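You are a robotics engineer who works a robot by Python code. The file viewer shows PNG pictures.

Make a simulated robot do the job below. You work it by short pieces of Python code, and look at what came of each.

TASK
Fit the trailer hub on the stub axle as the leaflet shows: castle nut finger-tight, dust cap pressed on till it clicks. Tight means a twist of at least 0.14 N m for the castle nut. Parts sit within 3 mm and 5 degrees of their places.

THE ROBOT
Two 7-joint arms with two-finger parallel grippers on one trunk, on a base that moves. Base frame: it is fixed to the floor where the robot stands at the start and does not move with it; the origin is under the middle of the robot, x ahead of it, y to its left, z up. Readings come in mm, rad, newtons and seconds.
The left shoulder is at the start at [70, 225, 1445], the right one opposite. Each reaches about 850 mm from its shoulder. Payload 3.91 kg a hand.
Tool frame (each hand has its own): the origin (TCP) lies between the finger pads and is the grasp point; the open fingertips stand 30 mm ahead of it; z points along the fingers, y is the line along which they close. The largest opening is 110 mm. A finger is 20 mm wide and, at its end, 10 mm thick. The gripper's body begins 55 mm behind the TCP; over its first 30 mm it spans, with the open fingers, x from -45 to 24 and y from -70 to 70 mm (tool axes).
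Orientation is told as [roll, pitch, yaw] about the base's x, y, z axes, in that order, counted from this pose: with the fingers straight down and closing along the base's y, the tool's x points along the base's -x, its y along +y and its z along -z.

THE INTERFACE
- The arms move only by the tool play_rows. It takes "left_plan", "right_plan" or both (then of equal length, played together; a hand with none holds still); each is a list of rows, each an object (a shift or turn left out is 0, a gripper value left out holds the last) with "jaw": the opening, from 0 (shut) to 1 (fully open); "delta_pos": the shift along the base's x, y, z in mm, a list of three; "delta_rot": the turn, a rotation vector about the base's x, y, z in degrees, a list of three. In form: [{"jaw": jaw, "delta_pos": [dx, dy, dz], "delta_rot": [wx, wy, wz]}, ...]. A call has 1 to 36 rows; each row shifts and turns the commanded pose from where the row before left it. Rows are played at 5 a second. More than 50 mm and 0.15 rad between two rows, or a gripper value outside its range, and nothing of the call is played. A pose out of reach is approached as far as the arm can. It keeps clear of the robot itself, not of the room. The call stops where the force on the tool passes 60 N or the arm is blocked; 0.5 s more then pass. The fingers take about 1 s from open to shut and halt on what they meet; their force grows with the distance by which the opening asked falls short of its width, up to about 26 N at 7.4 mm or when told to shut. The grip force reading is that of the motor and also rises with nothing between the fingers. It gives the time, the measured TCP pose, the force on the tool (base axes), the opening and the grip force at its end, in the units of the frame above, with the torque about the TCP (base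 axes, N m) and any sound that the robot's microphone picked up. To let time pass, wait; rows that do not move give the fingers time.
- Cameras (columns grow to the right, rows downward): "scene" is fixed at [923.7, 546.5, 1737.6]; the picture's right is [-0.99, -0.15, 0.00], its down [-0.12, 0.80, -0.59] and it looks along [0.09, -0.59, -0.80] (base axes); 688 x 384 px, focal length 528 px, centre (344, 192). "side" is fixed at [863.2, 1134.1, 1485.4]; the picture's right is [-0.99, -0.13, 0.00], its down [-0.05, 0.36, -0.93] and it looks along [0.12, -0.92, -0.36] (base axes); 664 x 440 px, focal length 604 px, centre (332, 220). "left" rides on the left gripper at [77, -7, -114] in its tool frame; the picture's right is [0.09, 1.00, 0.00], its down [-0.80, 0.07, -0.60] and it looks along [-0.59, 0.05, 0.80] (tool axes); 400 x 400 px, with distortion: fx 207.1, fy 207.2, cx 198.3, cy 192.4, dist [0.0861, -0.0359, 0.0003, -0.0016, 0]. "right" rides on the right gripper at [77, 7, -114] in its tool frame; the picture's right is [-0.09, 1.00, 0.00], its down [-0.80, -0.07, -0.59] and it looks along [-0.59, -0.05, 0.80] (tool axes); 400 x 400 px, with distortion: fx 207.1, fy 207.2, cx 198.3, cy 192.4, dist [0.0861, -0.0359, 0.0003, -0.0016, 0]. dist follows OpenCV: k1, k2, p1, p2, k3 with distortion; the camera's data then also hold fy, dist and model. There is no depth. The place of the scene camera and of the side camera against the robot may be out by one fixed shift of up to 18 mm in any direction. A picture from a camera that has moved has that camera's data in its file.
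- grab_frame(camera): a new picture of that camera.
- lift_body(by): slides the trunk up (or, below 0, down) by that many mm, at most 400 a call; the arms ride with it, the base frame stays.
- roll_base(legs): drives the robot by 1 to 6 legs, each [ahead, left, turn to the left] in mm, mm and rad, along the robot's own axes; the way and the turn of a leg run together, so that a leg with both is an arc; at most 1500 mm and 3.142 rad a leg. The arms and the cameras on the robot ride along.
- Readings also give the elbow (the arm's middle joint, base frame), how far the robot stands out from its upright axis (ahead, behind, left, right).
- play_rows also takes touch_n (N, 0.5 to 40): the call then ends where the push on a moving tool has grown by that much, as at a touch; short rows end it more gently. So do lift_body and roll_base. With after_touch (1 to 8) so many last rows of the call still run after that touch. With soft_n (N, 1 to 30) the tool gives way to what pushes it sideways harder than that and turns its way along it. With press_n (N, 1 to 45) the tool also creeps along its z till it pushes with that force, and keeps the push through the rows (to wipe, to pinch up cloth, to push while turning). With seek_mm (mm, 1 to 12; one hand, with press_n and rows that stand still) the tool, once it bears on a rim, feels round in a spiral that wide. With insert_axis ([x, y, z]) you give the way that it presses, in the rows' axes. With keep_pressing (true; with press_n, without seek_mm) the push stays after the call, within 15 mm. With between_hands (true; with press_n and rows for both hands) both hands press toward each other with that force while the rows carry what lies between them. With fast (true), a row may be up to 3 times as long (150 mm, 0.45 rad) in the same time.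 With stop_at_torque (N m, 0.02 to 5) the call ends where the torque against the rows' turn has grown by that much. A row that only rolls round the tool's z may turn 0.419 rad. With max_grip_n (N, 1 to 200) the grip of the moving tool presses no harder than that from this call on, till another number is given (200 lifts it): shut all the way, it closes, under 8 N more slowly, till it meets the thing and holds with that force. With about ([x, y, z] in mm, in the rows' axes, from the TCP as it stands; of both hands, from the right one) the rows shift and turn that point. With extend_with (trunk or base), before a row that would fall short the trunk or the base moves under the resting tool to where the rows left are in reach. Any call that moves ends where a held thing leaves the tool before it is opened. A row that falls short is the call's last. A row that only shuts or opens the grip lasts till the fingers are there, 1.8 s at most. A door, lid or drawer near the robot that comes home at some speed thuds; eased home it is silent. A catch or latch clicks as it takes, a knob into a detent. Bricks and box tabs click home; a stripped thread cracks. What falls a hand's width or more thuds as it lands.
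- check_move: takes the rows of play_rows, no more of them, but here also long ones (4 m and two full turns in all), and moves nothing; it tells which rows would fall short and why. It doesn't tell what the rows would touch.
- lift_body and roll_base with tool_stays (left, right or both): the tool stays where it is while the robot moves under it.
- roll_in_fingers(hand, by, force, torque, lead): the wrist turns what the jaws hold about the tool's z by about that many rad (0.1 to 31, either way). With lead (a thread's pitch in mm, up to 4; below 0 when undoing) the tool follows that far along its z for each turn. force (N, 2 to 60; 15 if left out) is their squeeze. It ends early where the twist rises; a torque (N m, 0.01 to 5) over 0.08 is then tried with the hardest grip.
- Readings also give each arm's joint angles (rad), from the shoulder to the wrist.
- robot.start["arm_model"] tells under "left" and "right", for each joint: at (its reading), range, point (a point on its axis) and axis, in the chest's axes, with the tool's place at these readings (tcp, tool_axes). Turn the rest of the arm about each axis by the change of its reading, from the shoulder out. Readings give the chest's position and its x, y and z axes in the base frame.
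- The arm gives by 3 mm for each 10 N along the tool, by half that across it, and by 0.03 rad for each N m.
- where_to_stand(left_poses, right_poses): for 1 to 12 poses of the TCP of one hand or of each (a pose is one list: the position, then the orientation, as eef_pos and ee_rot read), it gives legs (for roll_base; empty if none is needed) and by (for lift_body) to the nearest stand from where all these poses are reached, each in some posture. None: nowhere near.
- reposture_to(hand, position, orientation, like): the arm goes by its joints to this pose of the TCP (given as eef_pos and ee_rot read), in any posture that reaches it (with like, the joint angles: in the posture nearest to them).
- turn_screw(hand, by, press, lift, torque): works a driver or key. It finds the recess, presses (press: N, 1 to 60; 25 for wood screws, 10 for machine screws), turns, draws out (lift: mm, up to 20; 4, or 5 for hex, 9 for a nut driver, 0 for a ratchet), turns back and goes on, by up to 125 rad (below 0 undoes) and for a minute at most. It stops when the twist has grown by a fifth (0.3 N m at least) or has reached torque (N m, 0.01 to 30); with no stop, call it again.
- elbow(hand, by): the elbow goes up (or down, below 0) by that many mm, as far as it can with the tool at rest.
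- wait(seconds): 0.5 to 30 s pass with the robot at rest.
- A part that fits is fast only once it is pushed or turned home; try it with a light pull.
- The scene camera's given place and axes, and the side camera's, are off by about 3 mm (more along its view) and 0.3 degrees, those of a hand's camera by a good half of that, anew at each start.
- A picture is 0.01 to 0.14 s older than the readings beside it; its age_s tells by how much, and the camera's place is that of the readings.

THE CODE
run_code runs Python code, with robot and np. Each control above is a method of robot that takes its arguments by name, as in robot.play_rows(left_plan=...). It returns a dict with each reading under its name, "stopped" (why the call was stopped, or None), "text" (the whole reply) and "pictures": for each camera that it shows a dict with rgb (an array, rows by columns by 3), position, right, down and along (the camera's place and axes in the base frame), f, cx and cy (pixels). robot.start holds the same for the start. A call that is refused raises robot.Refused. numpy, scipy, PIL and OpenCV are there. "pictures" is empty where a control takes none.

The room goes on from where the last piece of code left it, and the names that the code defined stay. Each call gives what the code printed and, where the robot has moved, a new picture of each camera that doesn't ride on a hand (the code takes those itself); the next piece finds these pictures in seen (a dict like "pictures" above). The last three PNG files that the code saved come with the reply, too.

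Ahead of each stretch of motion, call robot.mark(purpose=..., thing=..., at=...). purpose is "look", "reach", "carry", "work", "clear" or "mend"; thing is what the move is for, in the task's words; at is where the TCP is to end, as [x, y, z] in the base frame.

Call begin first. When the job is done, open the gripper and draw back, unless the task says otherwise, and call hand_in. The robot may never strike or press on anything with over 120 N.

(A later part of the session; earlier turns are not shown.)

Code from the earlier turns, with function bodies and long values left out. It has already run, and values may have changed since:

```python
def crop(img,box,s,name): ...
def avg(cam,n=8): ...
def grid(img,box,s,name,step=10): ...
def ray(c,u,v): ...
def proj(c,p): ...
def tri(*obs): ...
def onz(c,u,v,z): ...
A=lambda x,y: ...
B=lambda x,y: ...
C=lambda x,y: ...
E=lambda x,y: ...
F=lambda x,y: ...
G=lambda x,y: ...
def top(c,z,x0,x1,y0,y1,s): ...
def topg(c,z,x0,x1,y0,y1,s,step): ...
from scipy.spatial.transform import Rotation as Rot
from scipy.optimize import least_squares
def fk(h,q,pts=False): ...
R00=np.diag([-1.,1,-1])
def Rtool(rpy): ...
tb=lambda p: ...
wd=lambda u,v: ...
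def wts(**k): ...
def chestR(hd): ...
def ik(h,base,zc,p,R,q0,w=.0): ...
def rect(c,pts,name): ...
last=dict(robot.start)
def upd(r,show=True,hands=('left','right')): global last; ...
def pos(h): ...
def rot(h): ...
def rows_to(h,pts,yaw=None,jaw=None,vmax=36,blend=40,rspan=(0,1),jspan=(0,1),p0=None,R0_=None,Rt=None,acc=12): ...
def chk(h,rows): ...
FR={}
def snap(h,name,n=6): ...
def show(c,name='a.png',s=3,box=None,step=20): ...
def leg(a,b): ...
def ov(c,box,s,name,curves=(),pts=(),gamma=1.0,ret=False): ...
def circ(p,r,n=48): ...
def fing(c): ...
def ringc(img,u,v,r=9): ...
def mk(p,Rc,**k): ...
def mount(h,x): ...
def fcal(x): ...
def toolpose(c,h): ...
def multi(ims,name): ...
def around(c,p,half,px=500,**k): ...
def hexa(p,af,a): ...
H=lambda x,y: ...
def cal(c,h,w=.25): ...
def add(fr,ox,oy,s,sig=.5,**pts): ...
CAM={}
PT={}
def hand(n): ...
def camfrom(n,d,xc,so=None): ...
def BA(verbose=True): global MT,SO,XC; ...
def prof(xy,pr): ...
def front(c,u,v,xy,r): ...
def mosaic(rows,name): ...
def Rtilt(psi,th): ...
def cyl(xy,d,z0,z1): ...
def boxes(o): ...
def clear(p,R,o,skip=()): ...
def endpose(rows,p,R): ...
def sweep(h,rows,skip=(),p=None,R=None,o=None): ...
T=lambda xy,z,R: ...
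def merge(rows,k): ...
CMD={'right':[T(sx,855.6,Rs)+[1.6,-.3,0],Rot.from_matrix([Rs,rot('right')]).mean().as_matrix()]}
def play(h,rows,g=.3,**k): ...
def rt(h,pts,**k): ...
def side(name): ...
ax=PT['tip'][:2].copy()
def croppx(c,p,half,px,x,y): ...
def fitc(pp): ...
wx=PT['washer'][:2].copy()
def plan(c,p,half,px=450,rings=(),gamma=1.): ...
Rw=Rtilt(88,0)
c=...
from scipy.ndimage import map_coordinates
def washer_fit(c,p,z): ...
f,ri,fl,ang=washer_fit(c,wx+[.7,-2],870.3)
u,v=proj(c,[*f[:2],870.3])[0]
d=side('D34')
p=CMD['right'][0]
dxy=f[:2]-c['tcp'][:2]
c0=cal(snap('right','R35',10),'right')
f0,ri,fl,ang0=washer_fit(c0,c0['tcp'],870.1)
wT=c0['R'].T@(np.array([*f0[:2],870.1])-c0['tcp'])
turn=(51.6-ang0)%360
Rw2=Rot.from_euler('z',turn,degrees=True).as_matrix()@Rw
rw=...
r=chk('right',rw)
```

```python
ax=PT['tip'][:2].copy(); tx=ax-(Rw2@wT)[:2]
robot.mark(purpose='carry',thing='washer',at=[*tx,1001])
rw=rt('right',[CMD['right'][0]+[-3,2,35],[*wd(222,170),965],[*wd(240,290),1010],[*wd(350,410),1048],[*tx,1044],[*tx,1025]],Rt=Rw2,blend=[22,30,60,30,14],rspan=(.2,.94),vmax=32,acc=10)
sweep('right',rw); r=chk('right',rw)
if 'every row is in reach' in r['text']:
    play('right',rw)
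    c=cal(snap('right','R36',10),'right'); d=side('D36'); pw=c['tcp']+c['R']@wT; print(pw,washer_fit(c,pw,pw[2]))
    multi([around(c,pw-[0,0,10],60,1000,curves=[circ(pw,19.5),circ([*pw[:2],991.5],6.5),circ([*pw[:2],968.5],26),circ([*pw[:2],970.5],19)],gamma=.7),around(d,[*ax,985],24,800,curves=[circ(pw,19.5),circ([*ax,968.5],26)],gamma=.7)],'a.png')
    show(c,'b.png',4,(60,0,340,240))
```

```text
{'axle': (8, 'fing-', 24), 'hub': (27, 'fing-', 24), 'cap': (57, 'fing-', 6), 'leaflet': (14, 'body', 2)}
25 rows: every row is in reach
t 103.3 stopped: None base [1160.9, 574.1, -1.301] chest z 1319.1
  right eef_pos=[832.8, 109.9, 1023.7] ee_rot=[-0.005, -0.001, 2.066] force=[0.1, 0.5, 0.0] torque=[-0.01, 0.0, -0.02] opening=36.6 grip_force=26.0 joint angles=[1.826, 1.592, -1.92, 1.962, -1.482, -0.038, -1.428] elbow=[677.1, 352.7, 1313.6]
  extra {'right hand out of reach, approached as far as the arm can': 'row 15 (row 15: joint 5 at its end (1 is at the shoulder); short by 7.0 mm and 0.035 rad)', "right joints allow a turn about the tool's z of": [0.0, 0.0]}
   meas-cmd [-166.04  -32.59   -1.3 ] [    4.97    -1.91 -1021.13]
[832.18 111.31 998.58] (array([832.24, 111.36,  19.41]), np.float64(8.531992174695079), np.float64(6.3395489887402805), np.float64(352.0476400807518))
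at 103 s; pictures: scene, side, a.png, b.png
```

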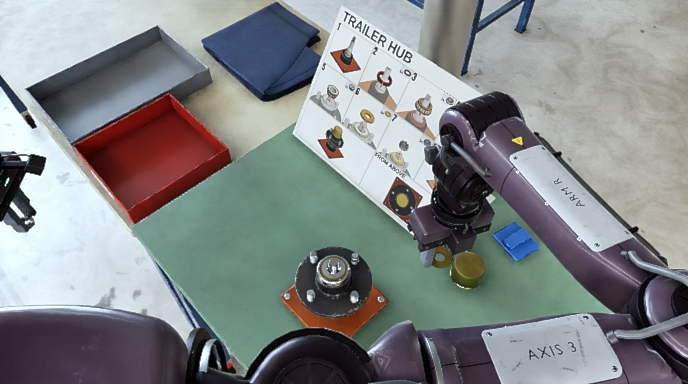

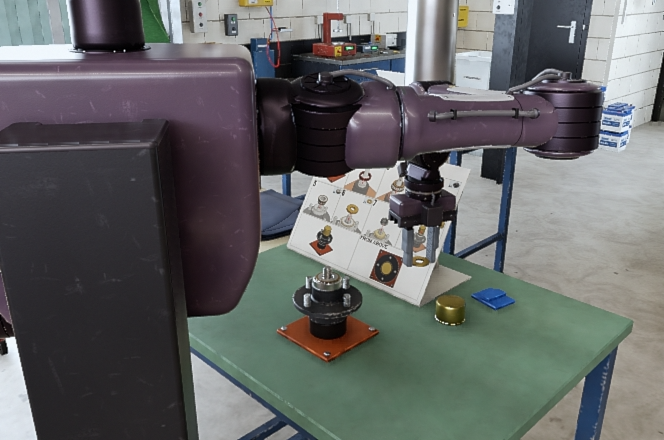

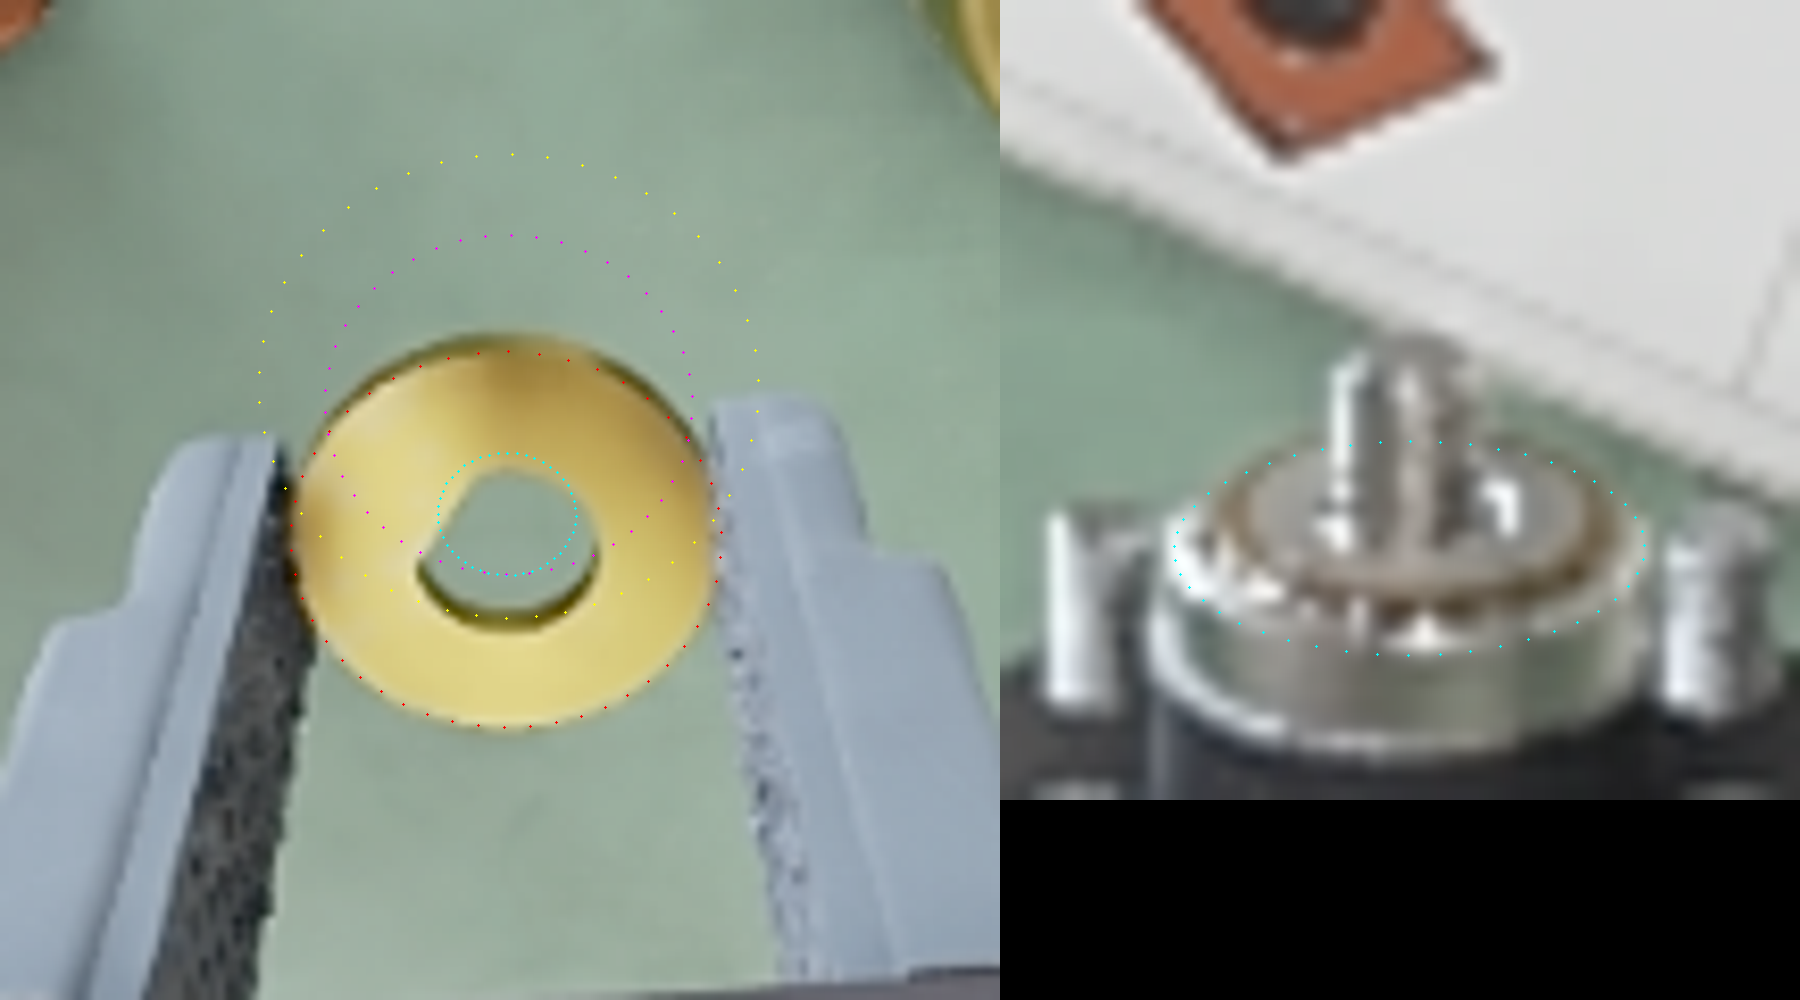

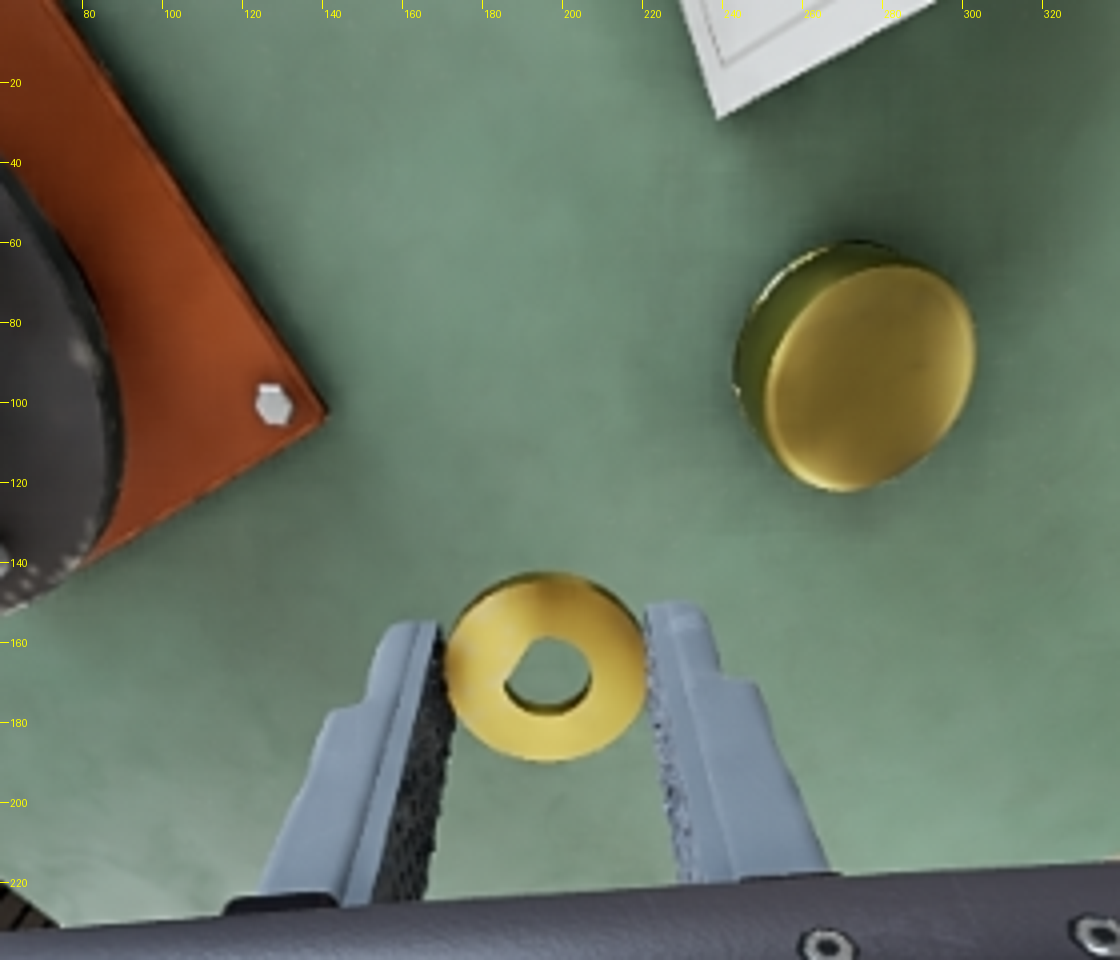

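```python
print(last['text'][:600])
robot.mark(purpose='carry',thing='washer',at=[*tx,1001])
upd(robot.elbow(hand='right',by=55),hands=('right',)); CMD['right']=[pos('right'),rot('right')]
rw=rt('right',[[*wd(350,415),1042],[*tx,1042],[*tx,1029]],Rt=Rw2,blend=[30,12],rspan=(0,.9),vmax=24,acc=9)
sweep('right',rw); r=chk('right',rw)
```

```text
time: 103.3
left_eef_pos: [1548.9, 121.5, 975.9]
left_ee_rot: [-0.003, -0.003, 0.116]
left_force: [0.2, 0.5, -0.9]
left_torque: [0.01, 0.02, 0.0]
left_opening: 23.2
left_grip_force: 25.8
left_joint angles: [0.37, 0.005, 0.093, 1.6, -0.072, -1.963, 1.395]
left_elbow: [1431.6, 442.3, 1044.7]
right_eef_pos: [832.8, 109.9, 1023.7]
right_ee_rot: [-0.005, -0.001, 2.066]
right_force: [0.1, 0.5, 0.0]
right_torque: [-0.01, 0.0, -0.02]
right_opening: 36.6
right_grip_force: 26.0
right_joint angles: [1.826, 1.592, -1.92, 1.962, -1.482, -0.038, -1.428]
right_elbow: [677.1, 352.7, 1313.6]
right hand out of 
t 103.7 stopped: None base [1160.9, 574.1, -1.301] chest z 1319.4
  right eef_pos=[832.7, 110.0, 1023.7] ee_rot=[-0.005, -0.001, 2.066] force=[0.0, 0.2, 0.0] torque=[0.03, 0.02, 0.0] opening=36.6 grip_force=25.8 joint angles=[1.822, 1.592, -1.918, 1.962, -1.48, -0.038, -1.428] elbow=[671.1, 352.3, 1318.5]
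  extra {'right hand out of reach, approached as far as the arm can': 'row 1'}
{'axle': (11, 'fing-', 10), 'hub': (30, 'fing+', 10)}
11 rows: right hand would fall short: row 1, 2, 3, 4, 5, 6, 7, 8, 9 (row 1: joint 5 at its end (1 is at the shoulder); short by 5.0 mm and 0.035 rad; another posture of the arm reaches the last pose; with extend_with the robot looks for a place from which the rows are in reach)
at 104 s; pictures: scene, side
```

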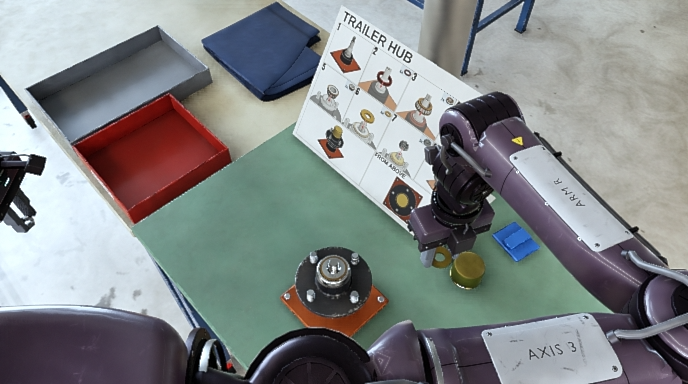

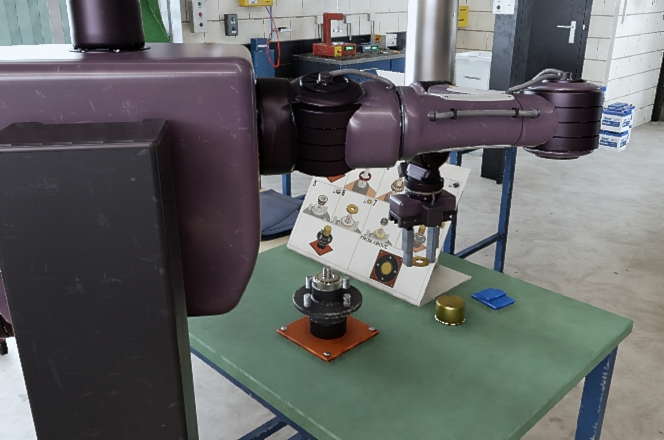

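```python
robot.mark(purpose='mend',thing='washer',at=pos('right').tolist())
upd(robot.lift_body(by=110,tool_stays='right')); CMD['right']=[pos('right'),rot('right')]
rw=rt('right',[[*wd(350,415),1042],[*tx,1042],[*tx,1031]],Rt=Rw2,blend=[30,12],rspan=(0,.9),vmax=24,acc=9)
sweep('right',rw); r=chk('right',rw)
```

```text
t 104.2 stopped: None base [1160.9, 574.1, -1.301] chest z 1319.4
  left eef_pos=[1548.9, 121.5, 975.7] ee_rot=[-0.003, -0.003, 0.116] force=[0.4, -0.3, -0.2] torque=[0.03, 0.01, -0.03] opening=23.2 grip_force=25.8 joint angles=[0.37, 0.005, 0.093, 1.6, -0.072, -1.962, 1.395] elbow=[1429.9, 447.0, 1047.7]
  right eef_pos=[832.7, 110.0, 1023.7] ee_rot=[-0.005, -0.001, 2.066] force=[0.6, -0.3, 0.1] torque=[-0.02, -0.01, -0.01] opening=36.6 grip_force=25.9 joint angles=[1.822, 1.592, -1.918, 1.962, -1.48, -0.038, -1.426] elbow=[671.1, 352.3, 1318.5]
  extra {'right hand out of reach, approached as far as the arm can': 'row 1'}
{'axle': (12, 'fing-', 10), 'hub': (32, 'fing+', 10)}
11 rows: right hand would fall short: row 1, 2, 3, 4, 5, 6, 7, 8, 9 (row 1: joint 5 at its end (1 is at the shoulder); short by 5.0 mm and 0.035 rad; another posture of the arm reaches the last pose; with extend_with the robot looks for a place from which the rows are in reach)
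at 104 s; pictures: scene, side
```

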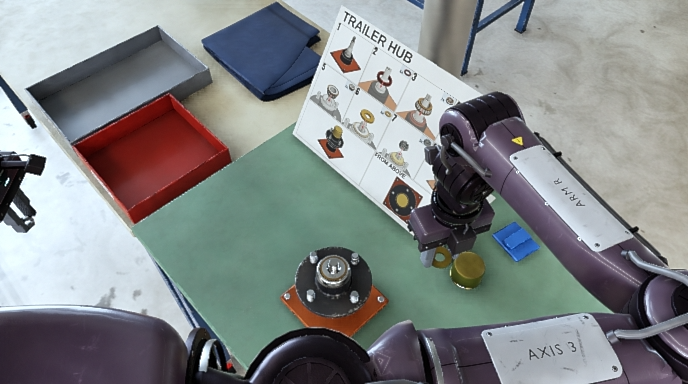

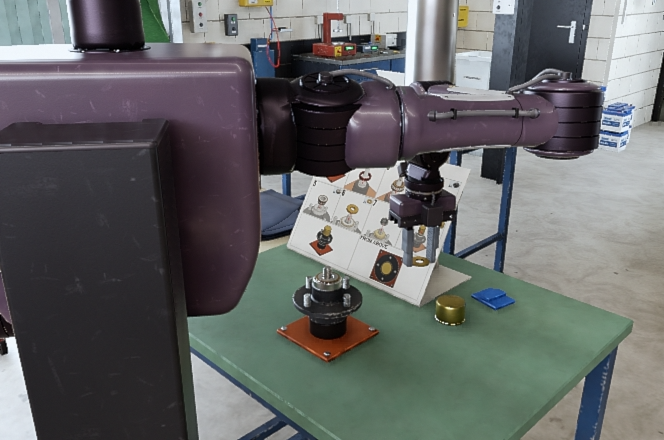

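```python
p_=np.array([668.7,-30.45,894.6])
old=rows_to('right',[p_+[-3,2,35],[*wd(222,170),965],[*wd(240,290),1010],[*wd(350,410),1048],[*tx,1044],[*tx,1025]],p0=p_,R0_=Rw,Rt=Rw2,blend=[22,30,60,30,14],rspan=(.2,.94),vmax=32,acc=10)
for n in(13,14,15):
    p,R=endpose(old[:n],p_,Rw); print(n,p,Rot.from_matrix(R@R00).as_euler('xyz'))
for first,via in(([18,-4,-14],[[*wd(350,370),1018],[*wd(385,425),1040]]),([15,-10,-18],[[*wd(370,350),1015],[*wd(392,420),1040]]),([20,0,-6],[[*wd(350,390),1025]])):
    f1=[dict(delta_pos=first)]; p,R=endpose(f1,*CMD['right'])
    rw=f1+rows_to('right',via+[[*tx,1040],[*tx,1031]],p0=p,R0_=R,Rt=Rw2,blend=20,rspan=(0,.9),vmax=20,acc=14)
    sweep('right',rw); chk('right',rw)
```

```text
13 [ 797.63  102.02 1015.88] [0.   0.   1.85]
14 [ 817.36  107.65 1021.28] [0.   0.   1.98]
15 [ 837.62  111.6  1026.18] [0.   0.   2.12]
{'axle': (12, 'fing-', 10), 'hub': (32, 'fing+', 10)}
11 rows: every row is in reach
{'axle': (12, 'fing-', 11), 'hub': (32, 'fing+', 11)}
12 rows: every row is in reach
{'axle': (12, 'fing-', 10), 'hub': (31, 'fing-', 6)}
11 rows: every row is in reach
at 104 s; pictures: scene, side
```

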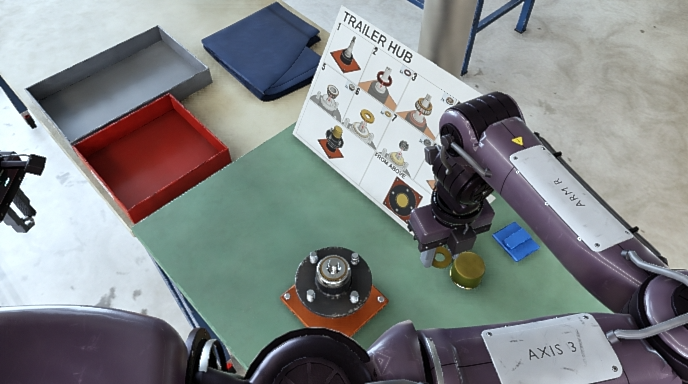

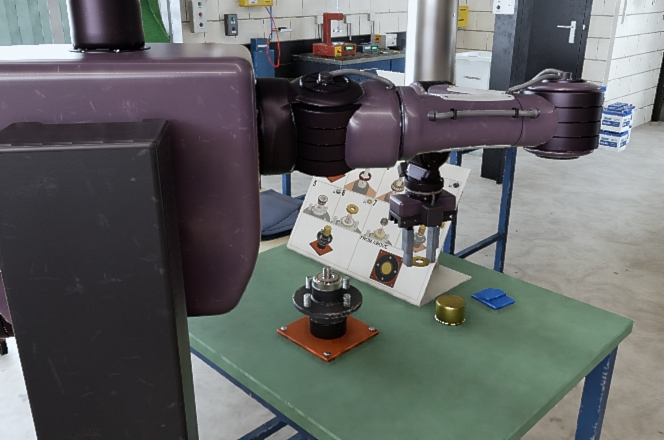

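```python
robot.mark(purpose='carry',thing='washer',at=[*tx,1001])
f1=[dict(delta_pos=[18,-4,-14])]; p,R=endpose(f1,*CMD['right'])
rw=f1+rows_to('right',[[*wd(350,370),1018],[*wd(385,425),1040],[*tx,1040],[*tx,1029]],p0=p,R0_=R,Rt=Rw2,blend=20,rspan=(0,.9),vmax=17,acc=12)
play('right',rw,g=1)
c=cal(snap('right','R37',10),'right'); d=side('D37'); pw=c['tcp']+c['R']@wT; print(pw,washer_fit(c,pw,pw[2]))
multi([around(c,pw-[0,0,10],60,1000,curves=[circ(pw,19.5),circ([*ax,991.5],6.5),circ([*ax,968.5],26),circ([*ax,971],19)],gamma=.7),around(d,[*ax,985],24,800,curves=[circ(pw,19.5),circ([*ax,968.5],26)],gamma=.7)],'a.png')
show(c,'b.png',4,(60,0,340,240))
```

```text
t 107.2 stopped: None base [1160.9, 574.1, -1.301] chest z 1318.1
  right eef_pos=[1001.3, 142.6, 1029.7] ee_rot=[-0.002, 0.007, 3.086] force=[0.5, -0.2, -0.2] torque=[0.05, 0.04, -0.02] opening=36.6 grip_force=26.1 joint angles=[1.92, 1.155, -2.059, 2.203, -1.347, 0.012, -1.799] elbow=[740.1, 246.1, 1356.1]
  extra {"right joints allow a turn about the tool's z of": [4.712, -1.222]}
   meas-cmd [2.46 0.11 0.7 ] [ 1.61 -7.1  -1.12]
[ 999.78  142.54 1004.48] (array([1001.26,  141.99,   19.57]), np.float64(7.391793139929151), np.float64(5.940478341018703), np.float64(50.94070251680356))
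at 107 s; pictures: scene, side, a.png, b.png
```

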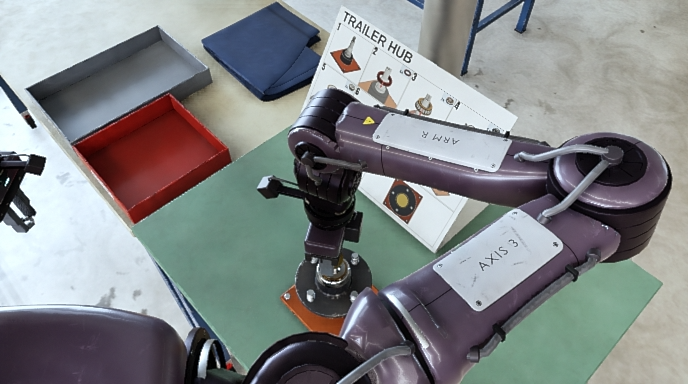

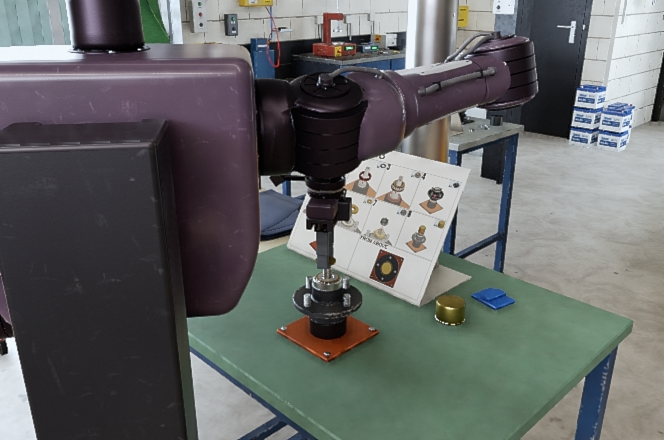

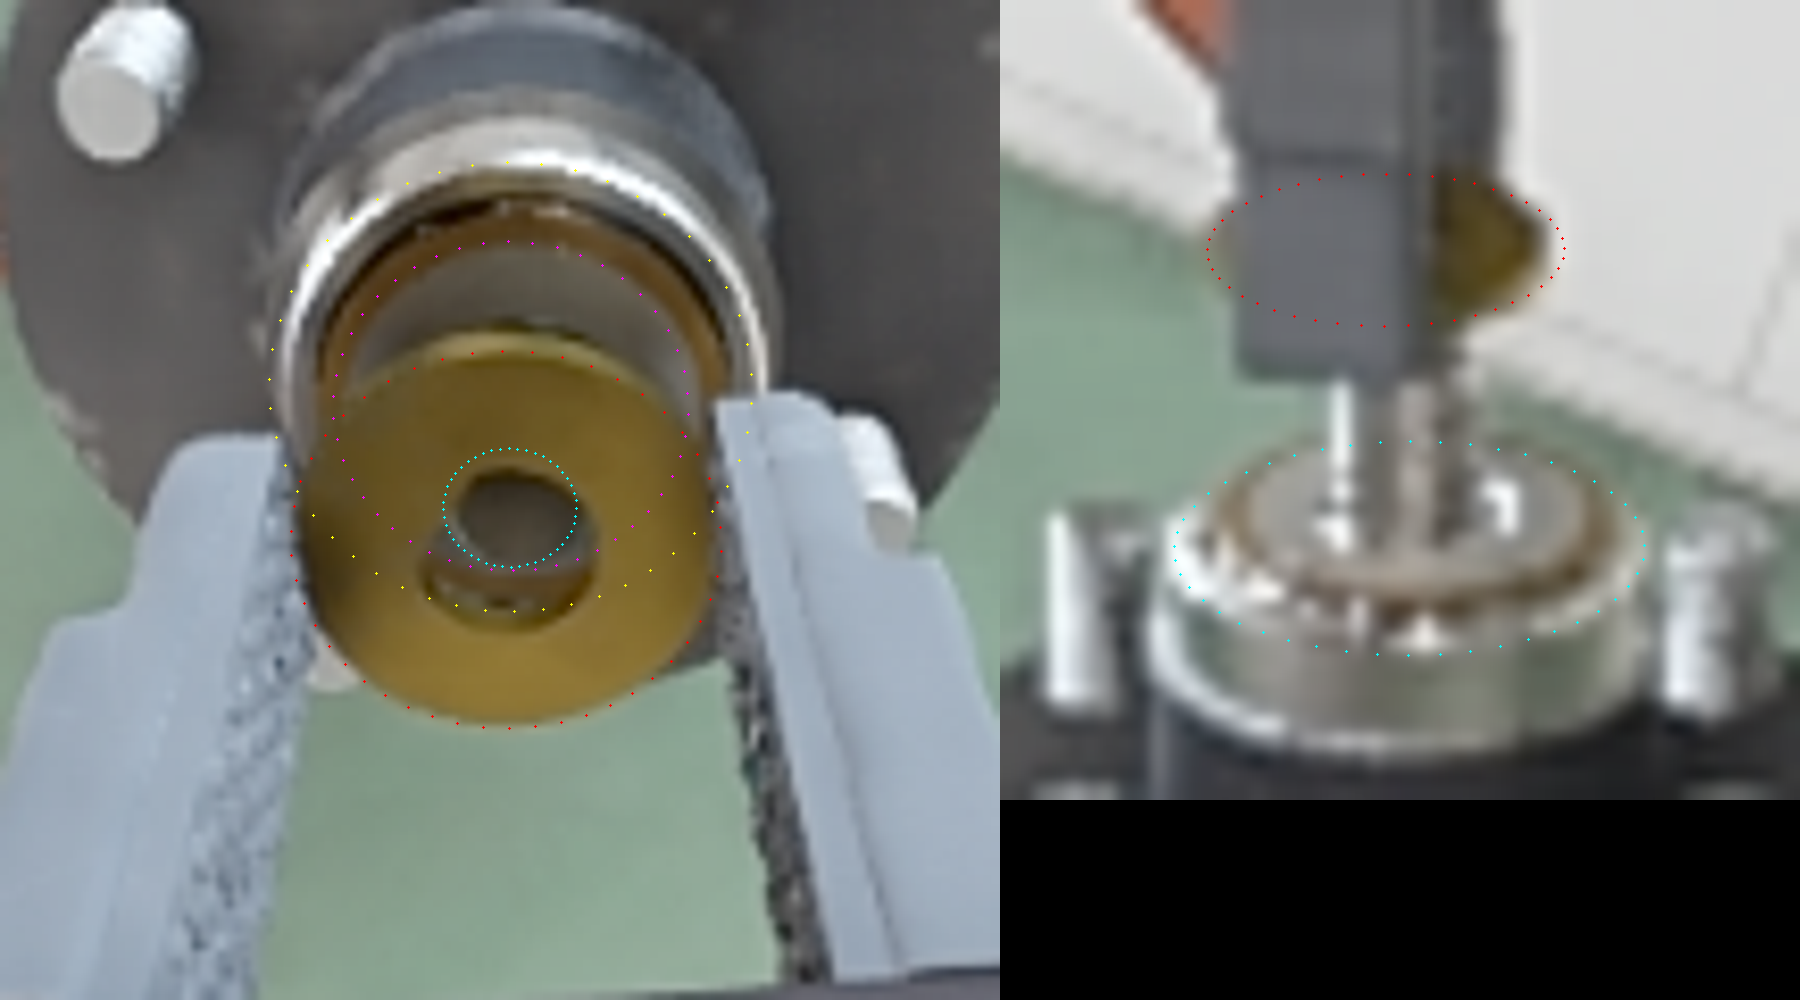

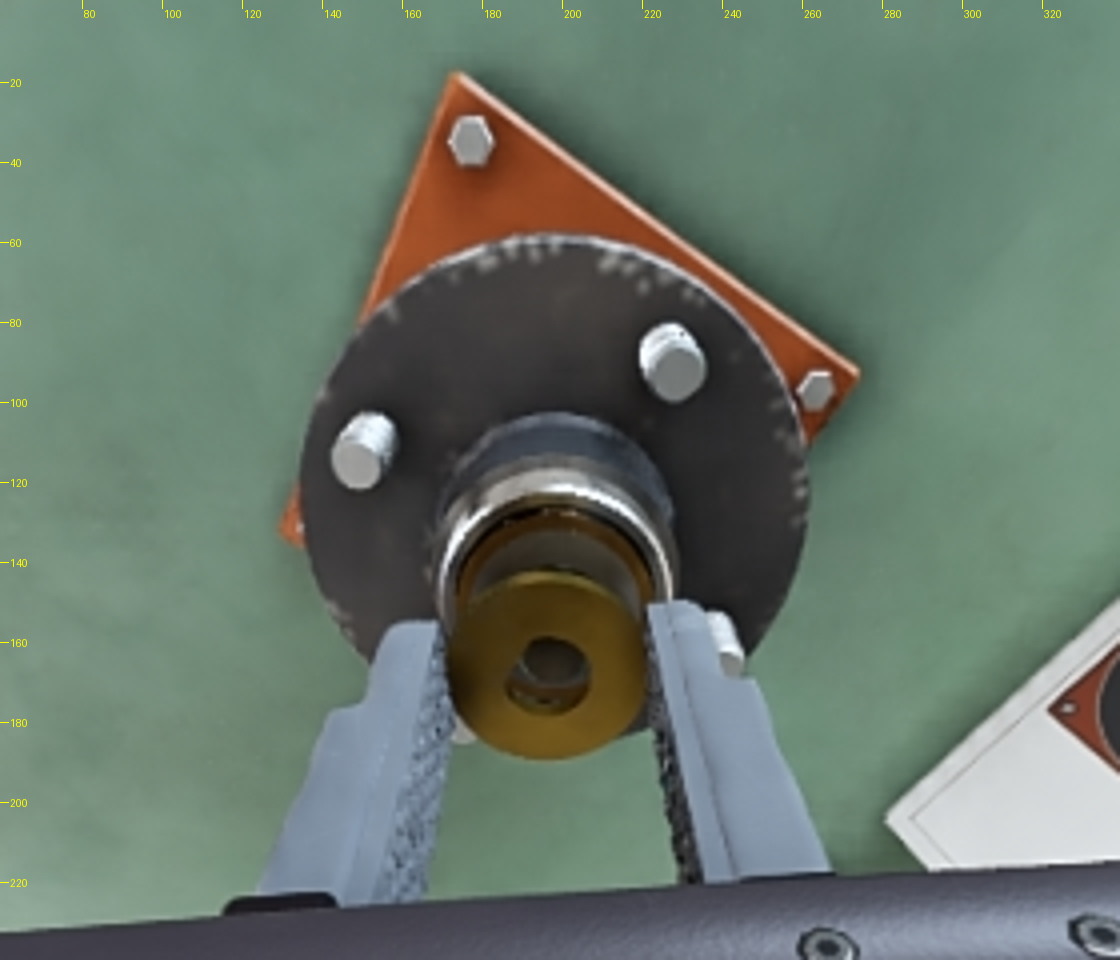

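```python
p=CMD['right'][0]
play('right',rt('right',[p+[-2.6,-.9,-4],p+[-2.6,-.9,-29]],vmax=2.5,acc=3,blend=2),touch_n=3.5)
c=cal(snap('right','R38',10),'right'); d=side('D38'); pw=c['tcp']+c['R']@wT; print(pw)
multi([around(c,pw-[0,0,4],40,1000,curves=[circ(pw,19.5),circ([*pw[:2],991.5],6.5),circ([*pw[:2],968.5],26)],gamma=.7),around(d,[*ax,985],24,800,curves=[circ(pw,19.5),circ([*ax,968.5],26)],gamma=.7)],'a.png')
```

```text
t 109.3 stopped: stopped in row 8 (right hand): the force on the tool changed by as much as was asked; the commanded pose now lies on the row's line, as far along as the tool got base [1160.9, 574.1, -1.301] chest z 1318.1
  right eef_pos=[996.4, 142.9, 1014.8] ee_rot=[0.0, 0.005, 3.087] force=[0.6, 0.2, 0.1] torque=[-0.02, 0.0, 0.02] opening=36.6 grip_force=25.9 joint angles=[1.888, 1.168, -2.073, 2.189, -1.325, -0.021, -1.827] elbow=[736.0, 248.1, 1348.8]
  extra {"right joints allow a turn about the tool's z of": [4.712, -1.222], 'stopped in row 8 (right hand)': "the force on the tool changed by as much as was asked; the commanded pose now lies on the row's line, as far along as the tool got"}
[995.28 142.44 990.24]
at 109 s; pictures: scene, side, a.png
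```

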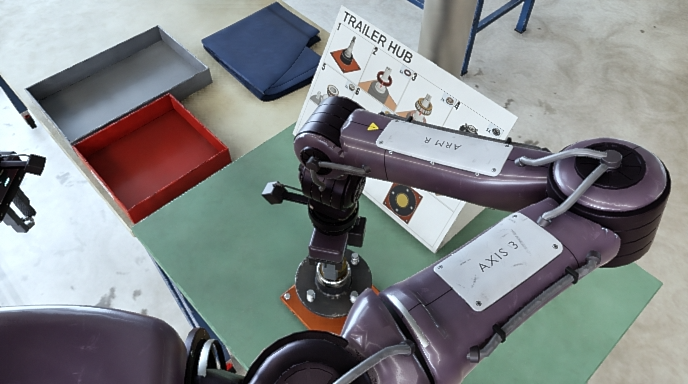

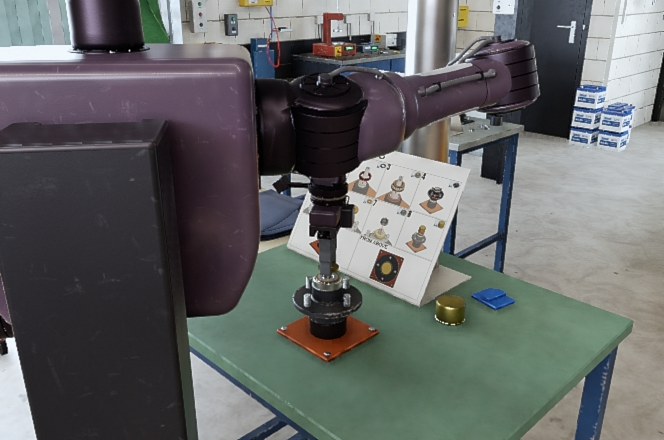

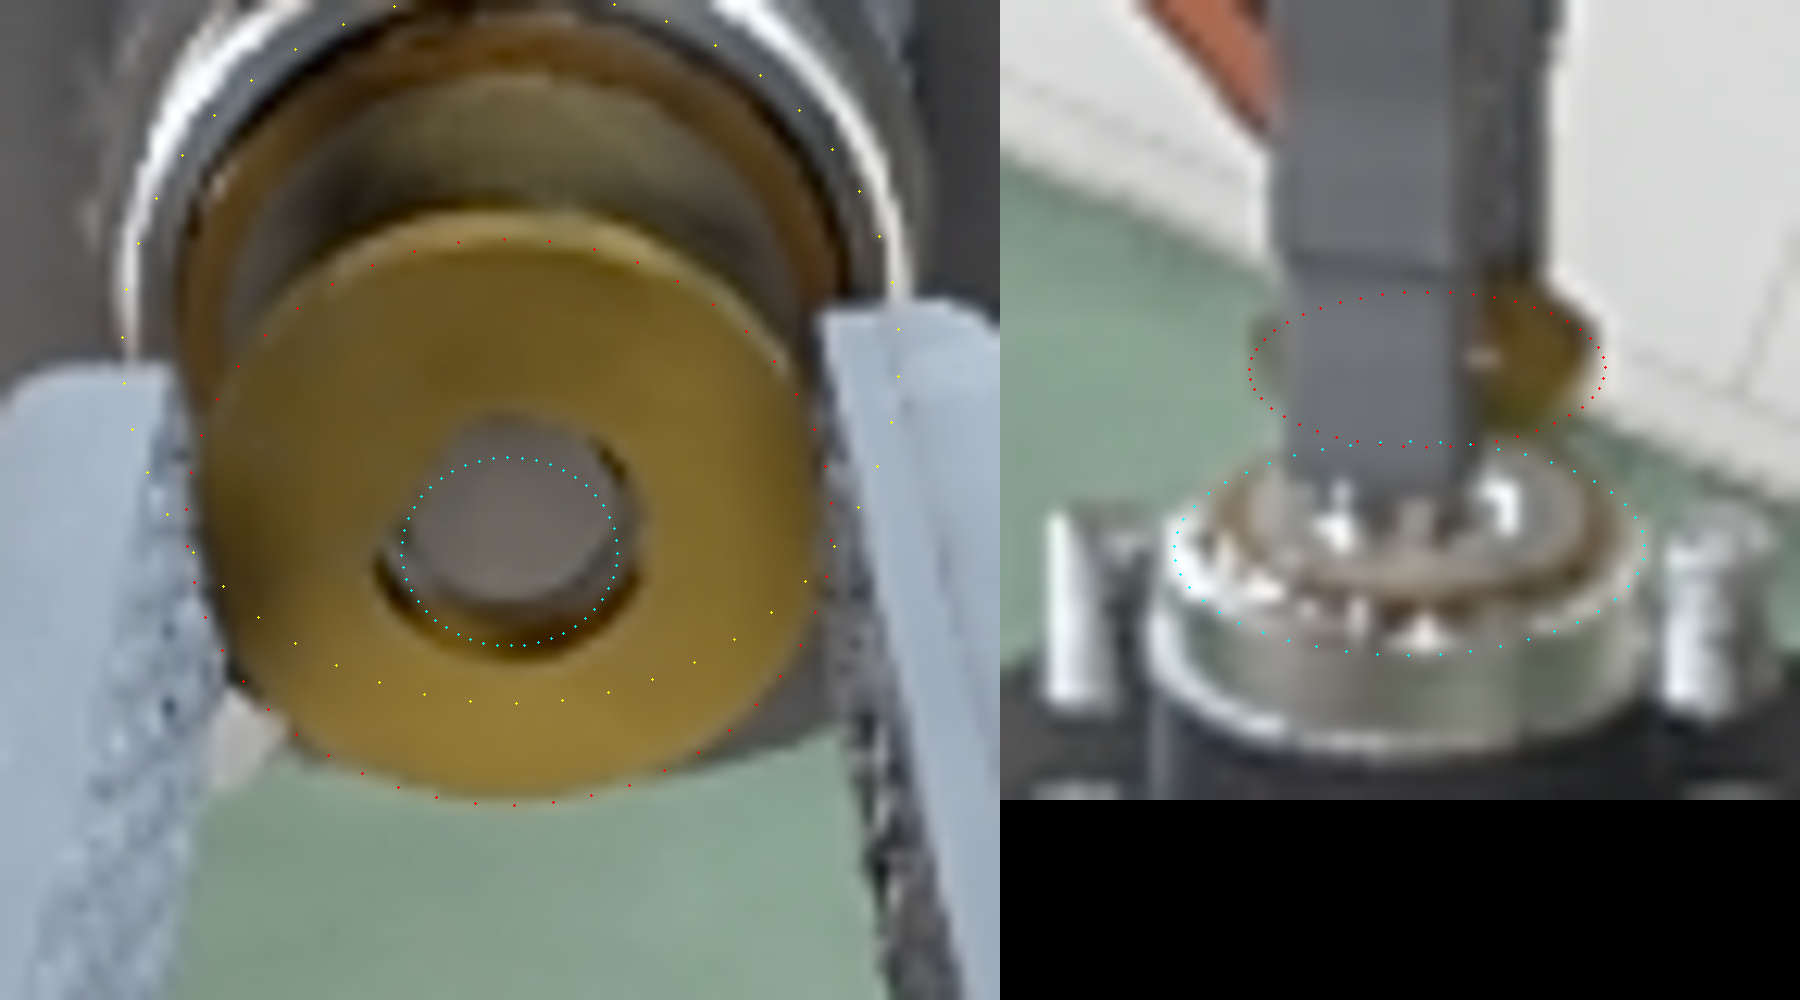

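```python
play('right',[dict(delta_pos=[1.3,.3,.3]),dict(delta_pos=[0,0,-1])]+[dict(delta_pos=[0,0,-2]) for i in range(8)],touch_n=4)
c=cal(snap('right','R39',10),'right'); d=side('D39'); pw=c['tcp']+c['R']@wT; print(pw)
multi([around(c,pw-[0,0,4],40,1000,curves=[circ(pw,19.5),circ([*pw[:2],991.5],6.5),circ([*pw[:2],968.5],26)],gamma=.7),around(d,[*ax,985],24,800,curves=[circ(pw,19.5),circ([*ax,968.5],26)],gamma=.7)],'a.png')
```

```text
t 111.5 stopped: None base [1160.9, 574.1, -1.301] chest z 1318.2
  right eef_pos=[997.3, 143.1, 1001.3] ee_rot=[0.0, 0.005, 3.085] force=[2.0, -1.7, -0.7] torque=[-0.03, -0.03, -0.03] opening=36.6 grip_force=26.0 joint angles=[1.85, 1.159, -2.086, 2.175, -1.288, -0.056, -1.836] elbow=[740.1, 245.4, 1343.2]
  extra {"right joints allow a turn about the tool's z of": [4.887, -1.222]}
   meas-cmd [-0.4 -0.1  3.2] [-0.  0. -2.]
[995.81 142.97 976.35]
at 112 s; pictures: scene, side, a.png
```

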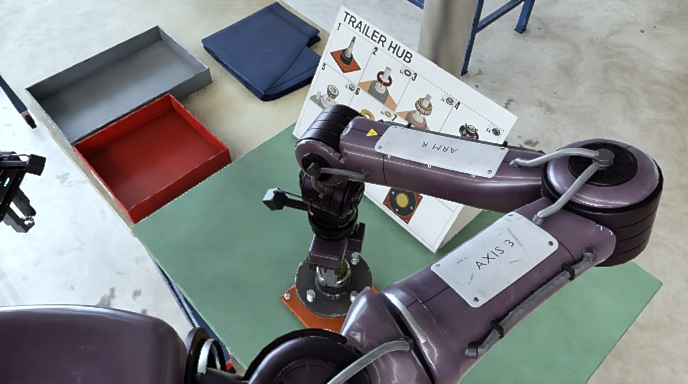

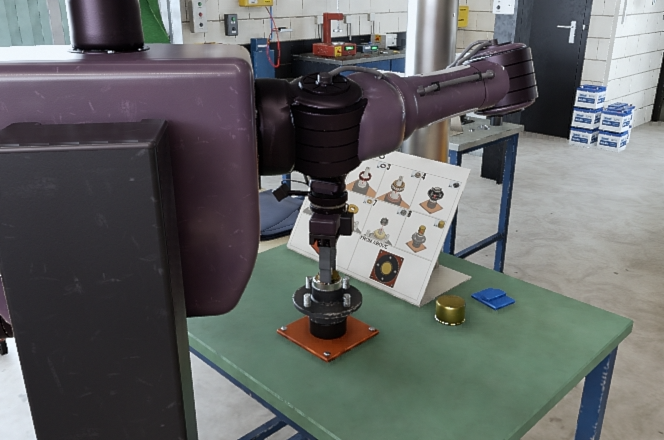

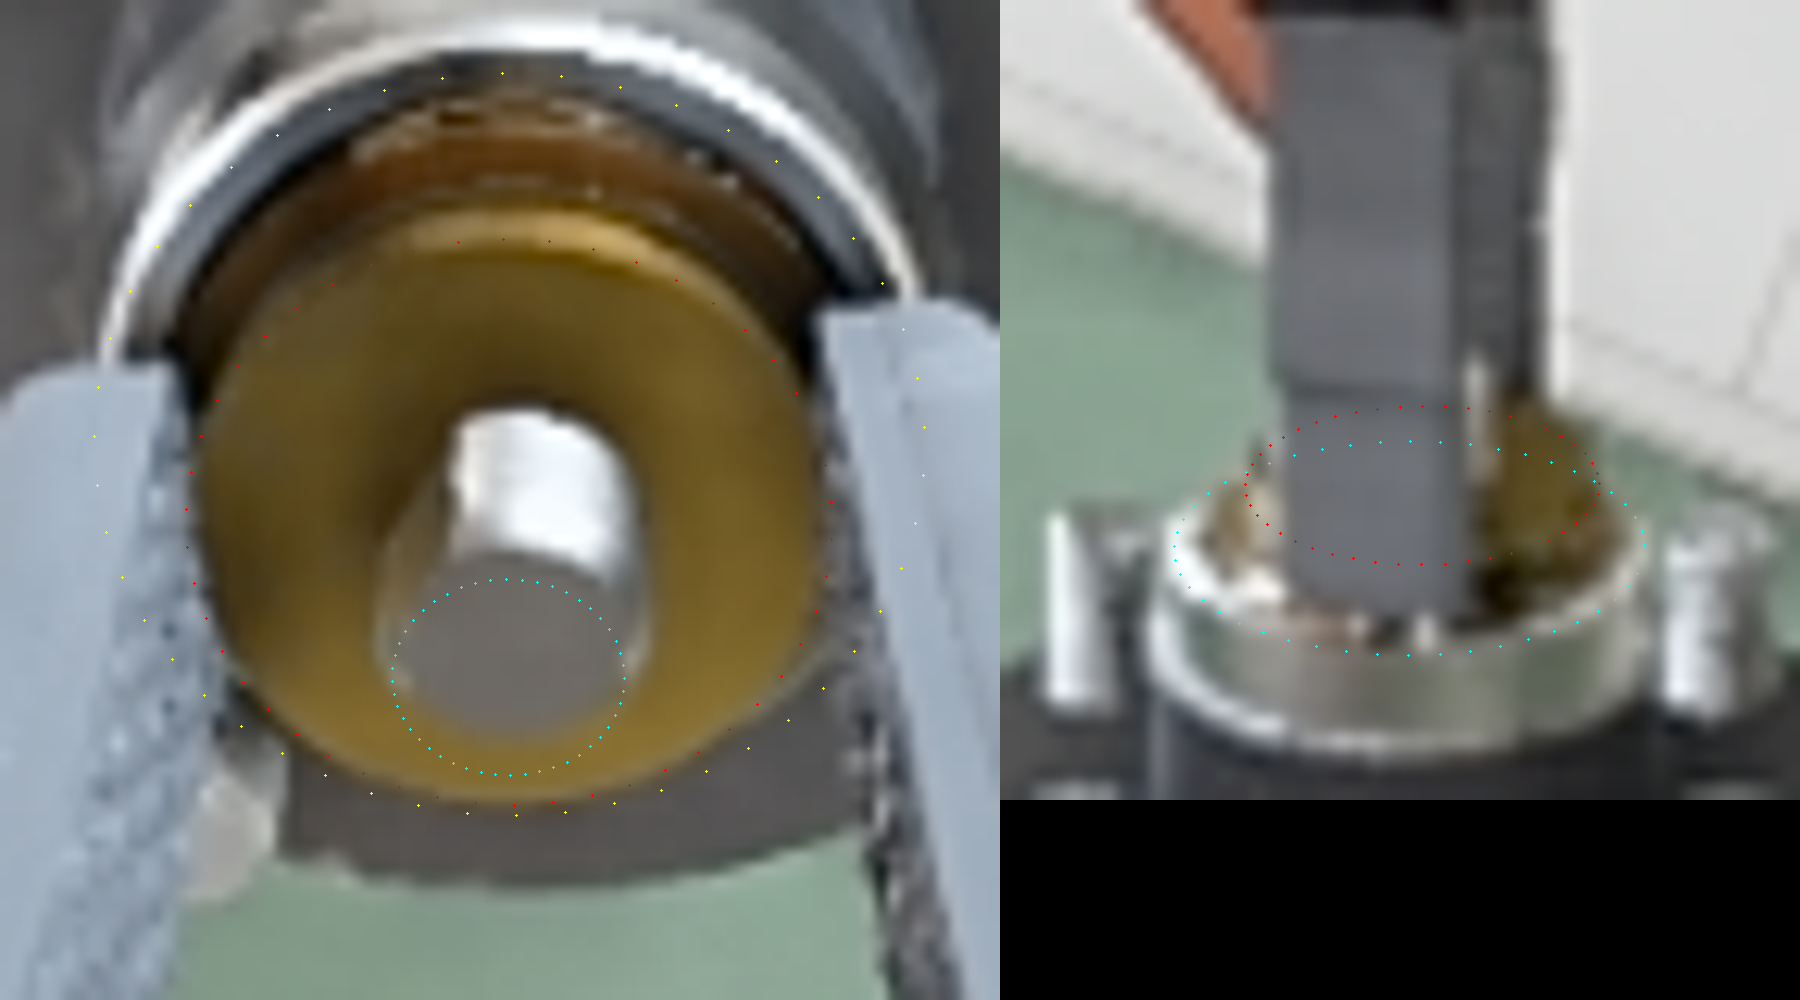

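```python
play('right',[dict(delta_pos=[0,0,-1.5]) for i in range(3)],touch_n=3)
robot.mark(purpose='clear',thing='washer',at=[*tx,1120])
play('right',[dict(jaw=72/110)],g=.5)
c=cal(snap('right','R40',10),'right'); d=side('D40'); pw=c['tcp']+c['R']@wT; print(pw)
multi([around(c,pw-[0,0,4],40,1000,curves=[circ([*ax,974.5],19.5),circ([*ax,991.5],6.5),circ([*ax,968.5],26)],gamma=.7),around(d,[*ax,985],24,800,curves=[circ([*ax,974.5],19.5),circ([*ax,968.5],26)],gamma=.7)],'a.png')
```

```text
t 112.4 stopped: stopped in row 2 (right hand): the force on the tool changed by as much as was asked; the commanded pose now lies on the row's line, as far along as the tool got base [1160.9, 574.1, -1.301] chest z 1318.1
  right eef_pos=[997.7, 143.4, 1001.0] ee_rot=[0.0, 0.005, 3.085] force=[0.2, -0.8, 0.0] torque=[-0.03, -0.01, -0.03] opening=36.6 grip_force=25.8 joint angles=[1.848, 1.157, -2.084, 2.175, -1.288, -0.058, -1.834] elbow=[736.7, 245.7, 1342.3]
  extra {"right joints allow a turn about the tool's z of": [4.887, -1.222], 'stopped in row 2 (right hand)': "the force on the tool changed by as much as was asked; the commanded pose now lies on the row's line, as far along as the tool got"}
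t 114.0 stopped: None base [1160.9, 574.1, -1.301] chest z 1318.1
  right eef_pos=[996.5, 143.3, 1000.9] ee_rot=[0.0, 0.005, 3.087] force=[0.2, -0.3, -0.4] torque=[0.03, 0.01, 0.01] opening=72.4 grip_force=0.0 joint angles=[1.845, 1.159, -2.084, 2.173, -1.286, -0.058, -1.836] elbow=[736.7, 245.7, 1342.3]
  extra {'left_mean force': [-0.03, 0.03, -0.23], 'right_mean force': [0.17, -0.11, -0.16], "right joints allow a turn about the tool's z of": [4.887, -1.222]}
   meas-cmd [-1.2 -0.1 -0.1] [ 0. -0.  2.]
[995.76 143.02 975.86]
at 114 s; pictures: scene, side, a.png
```

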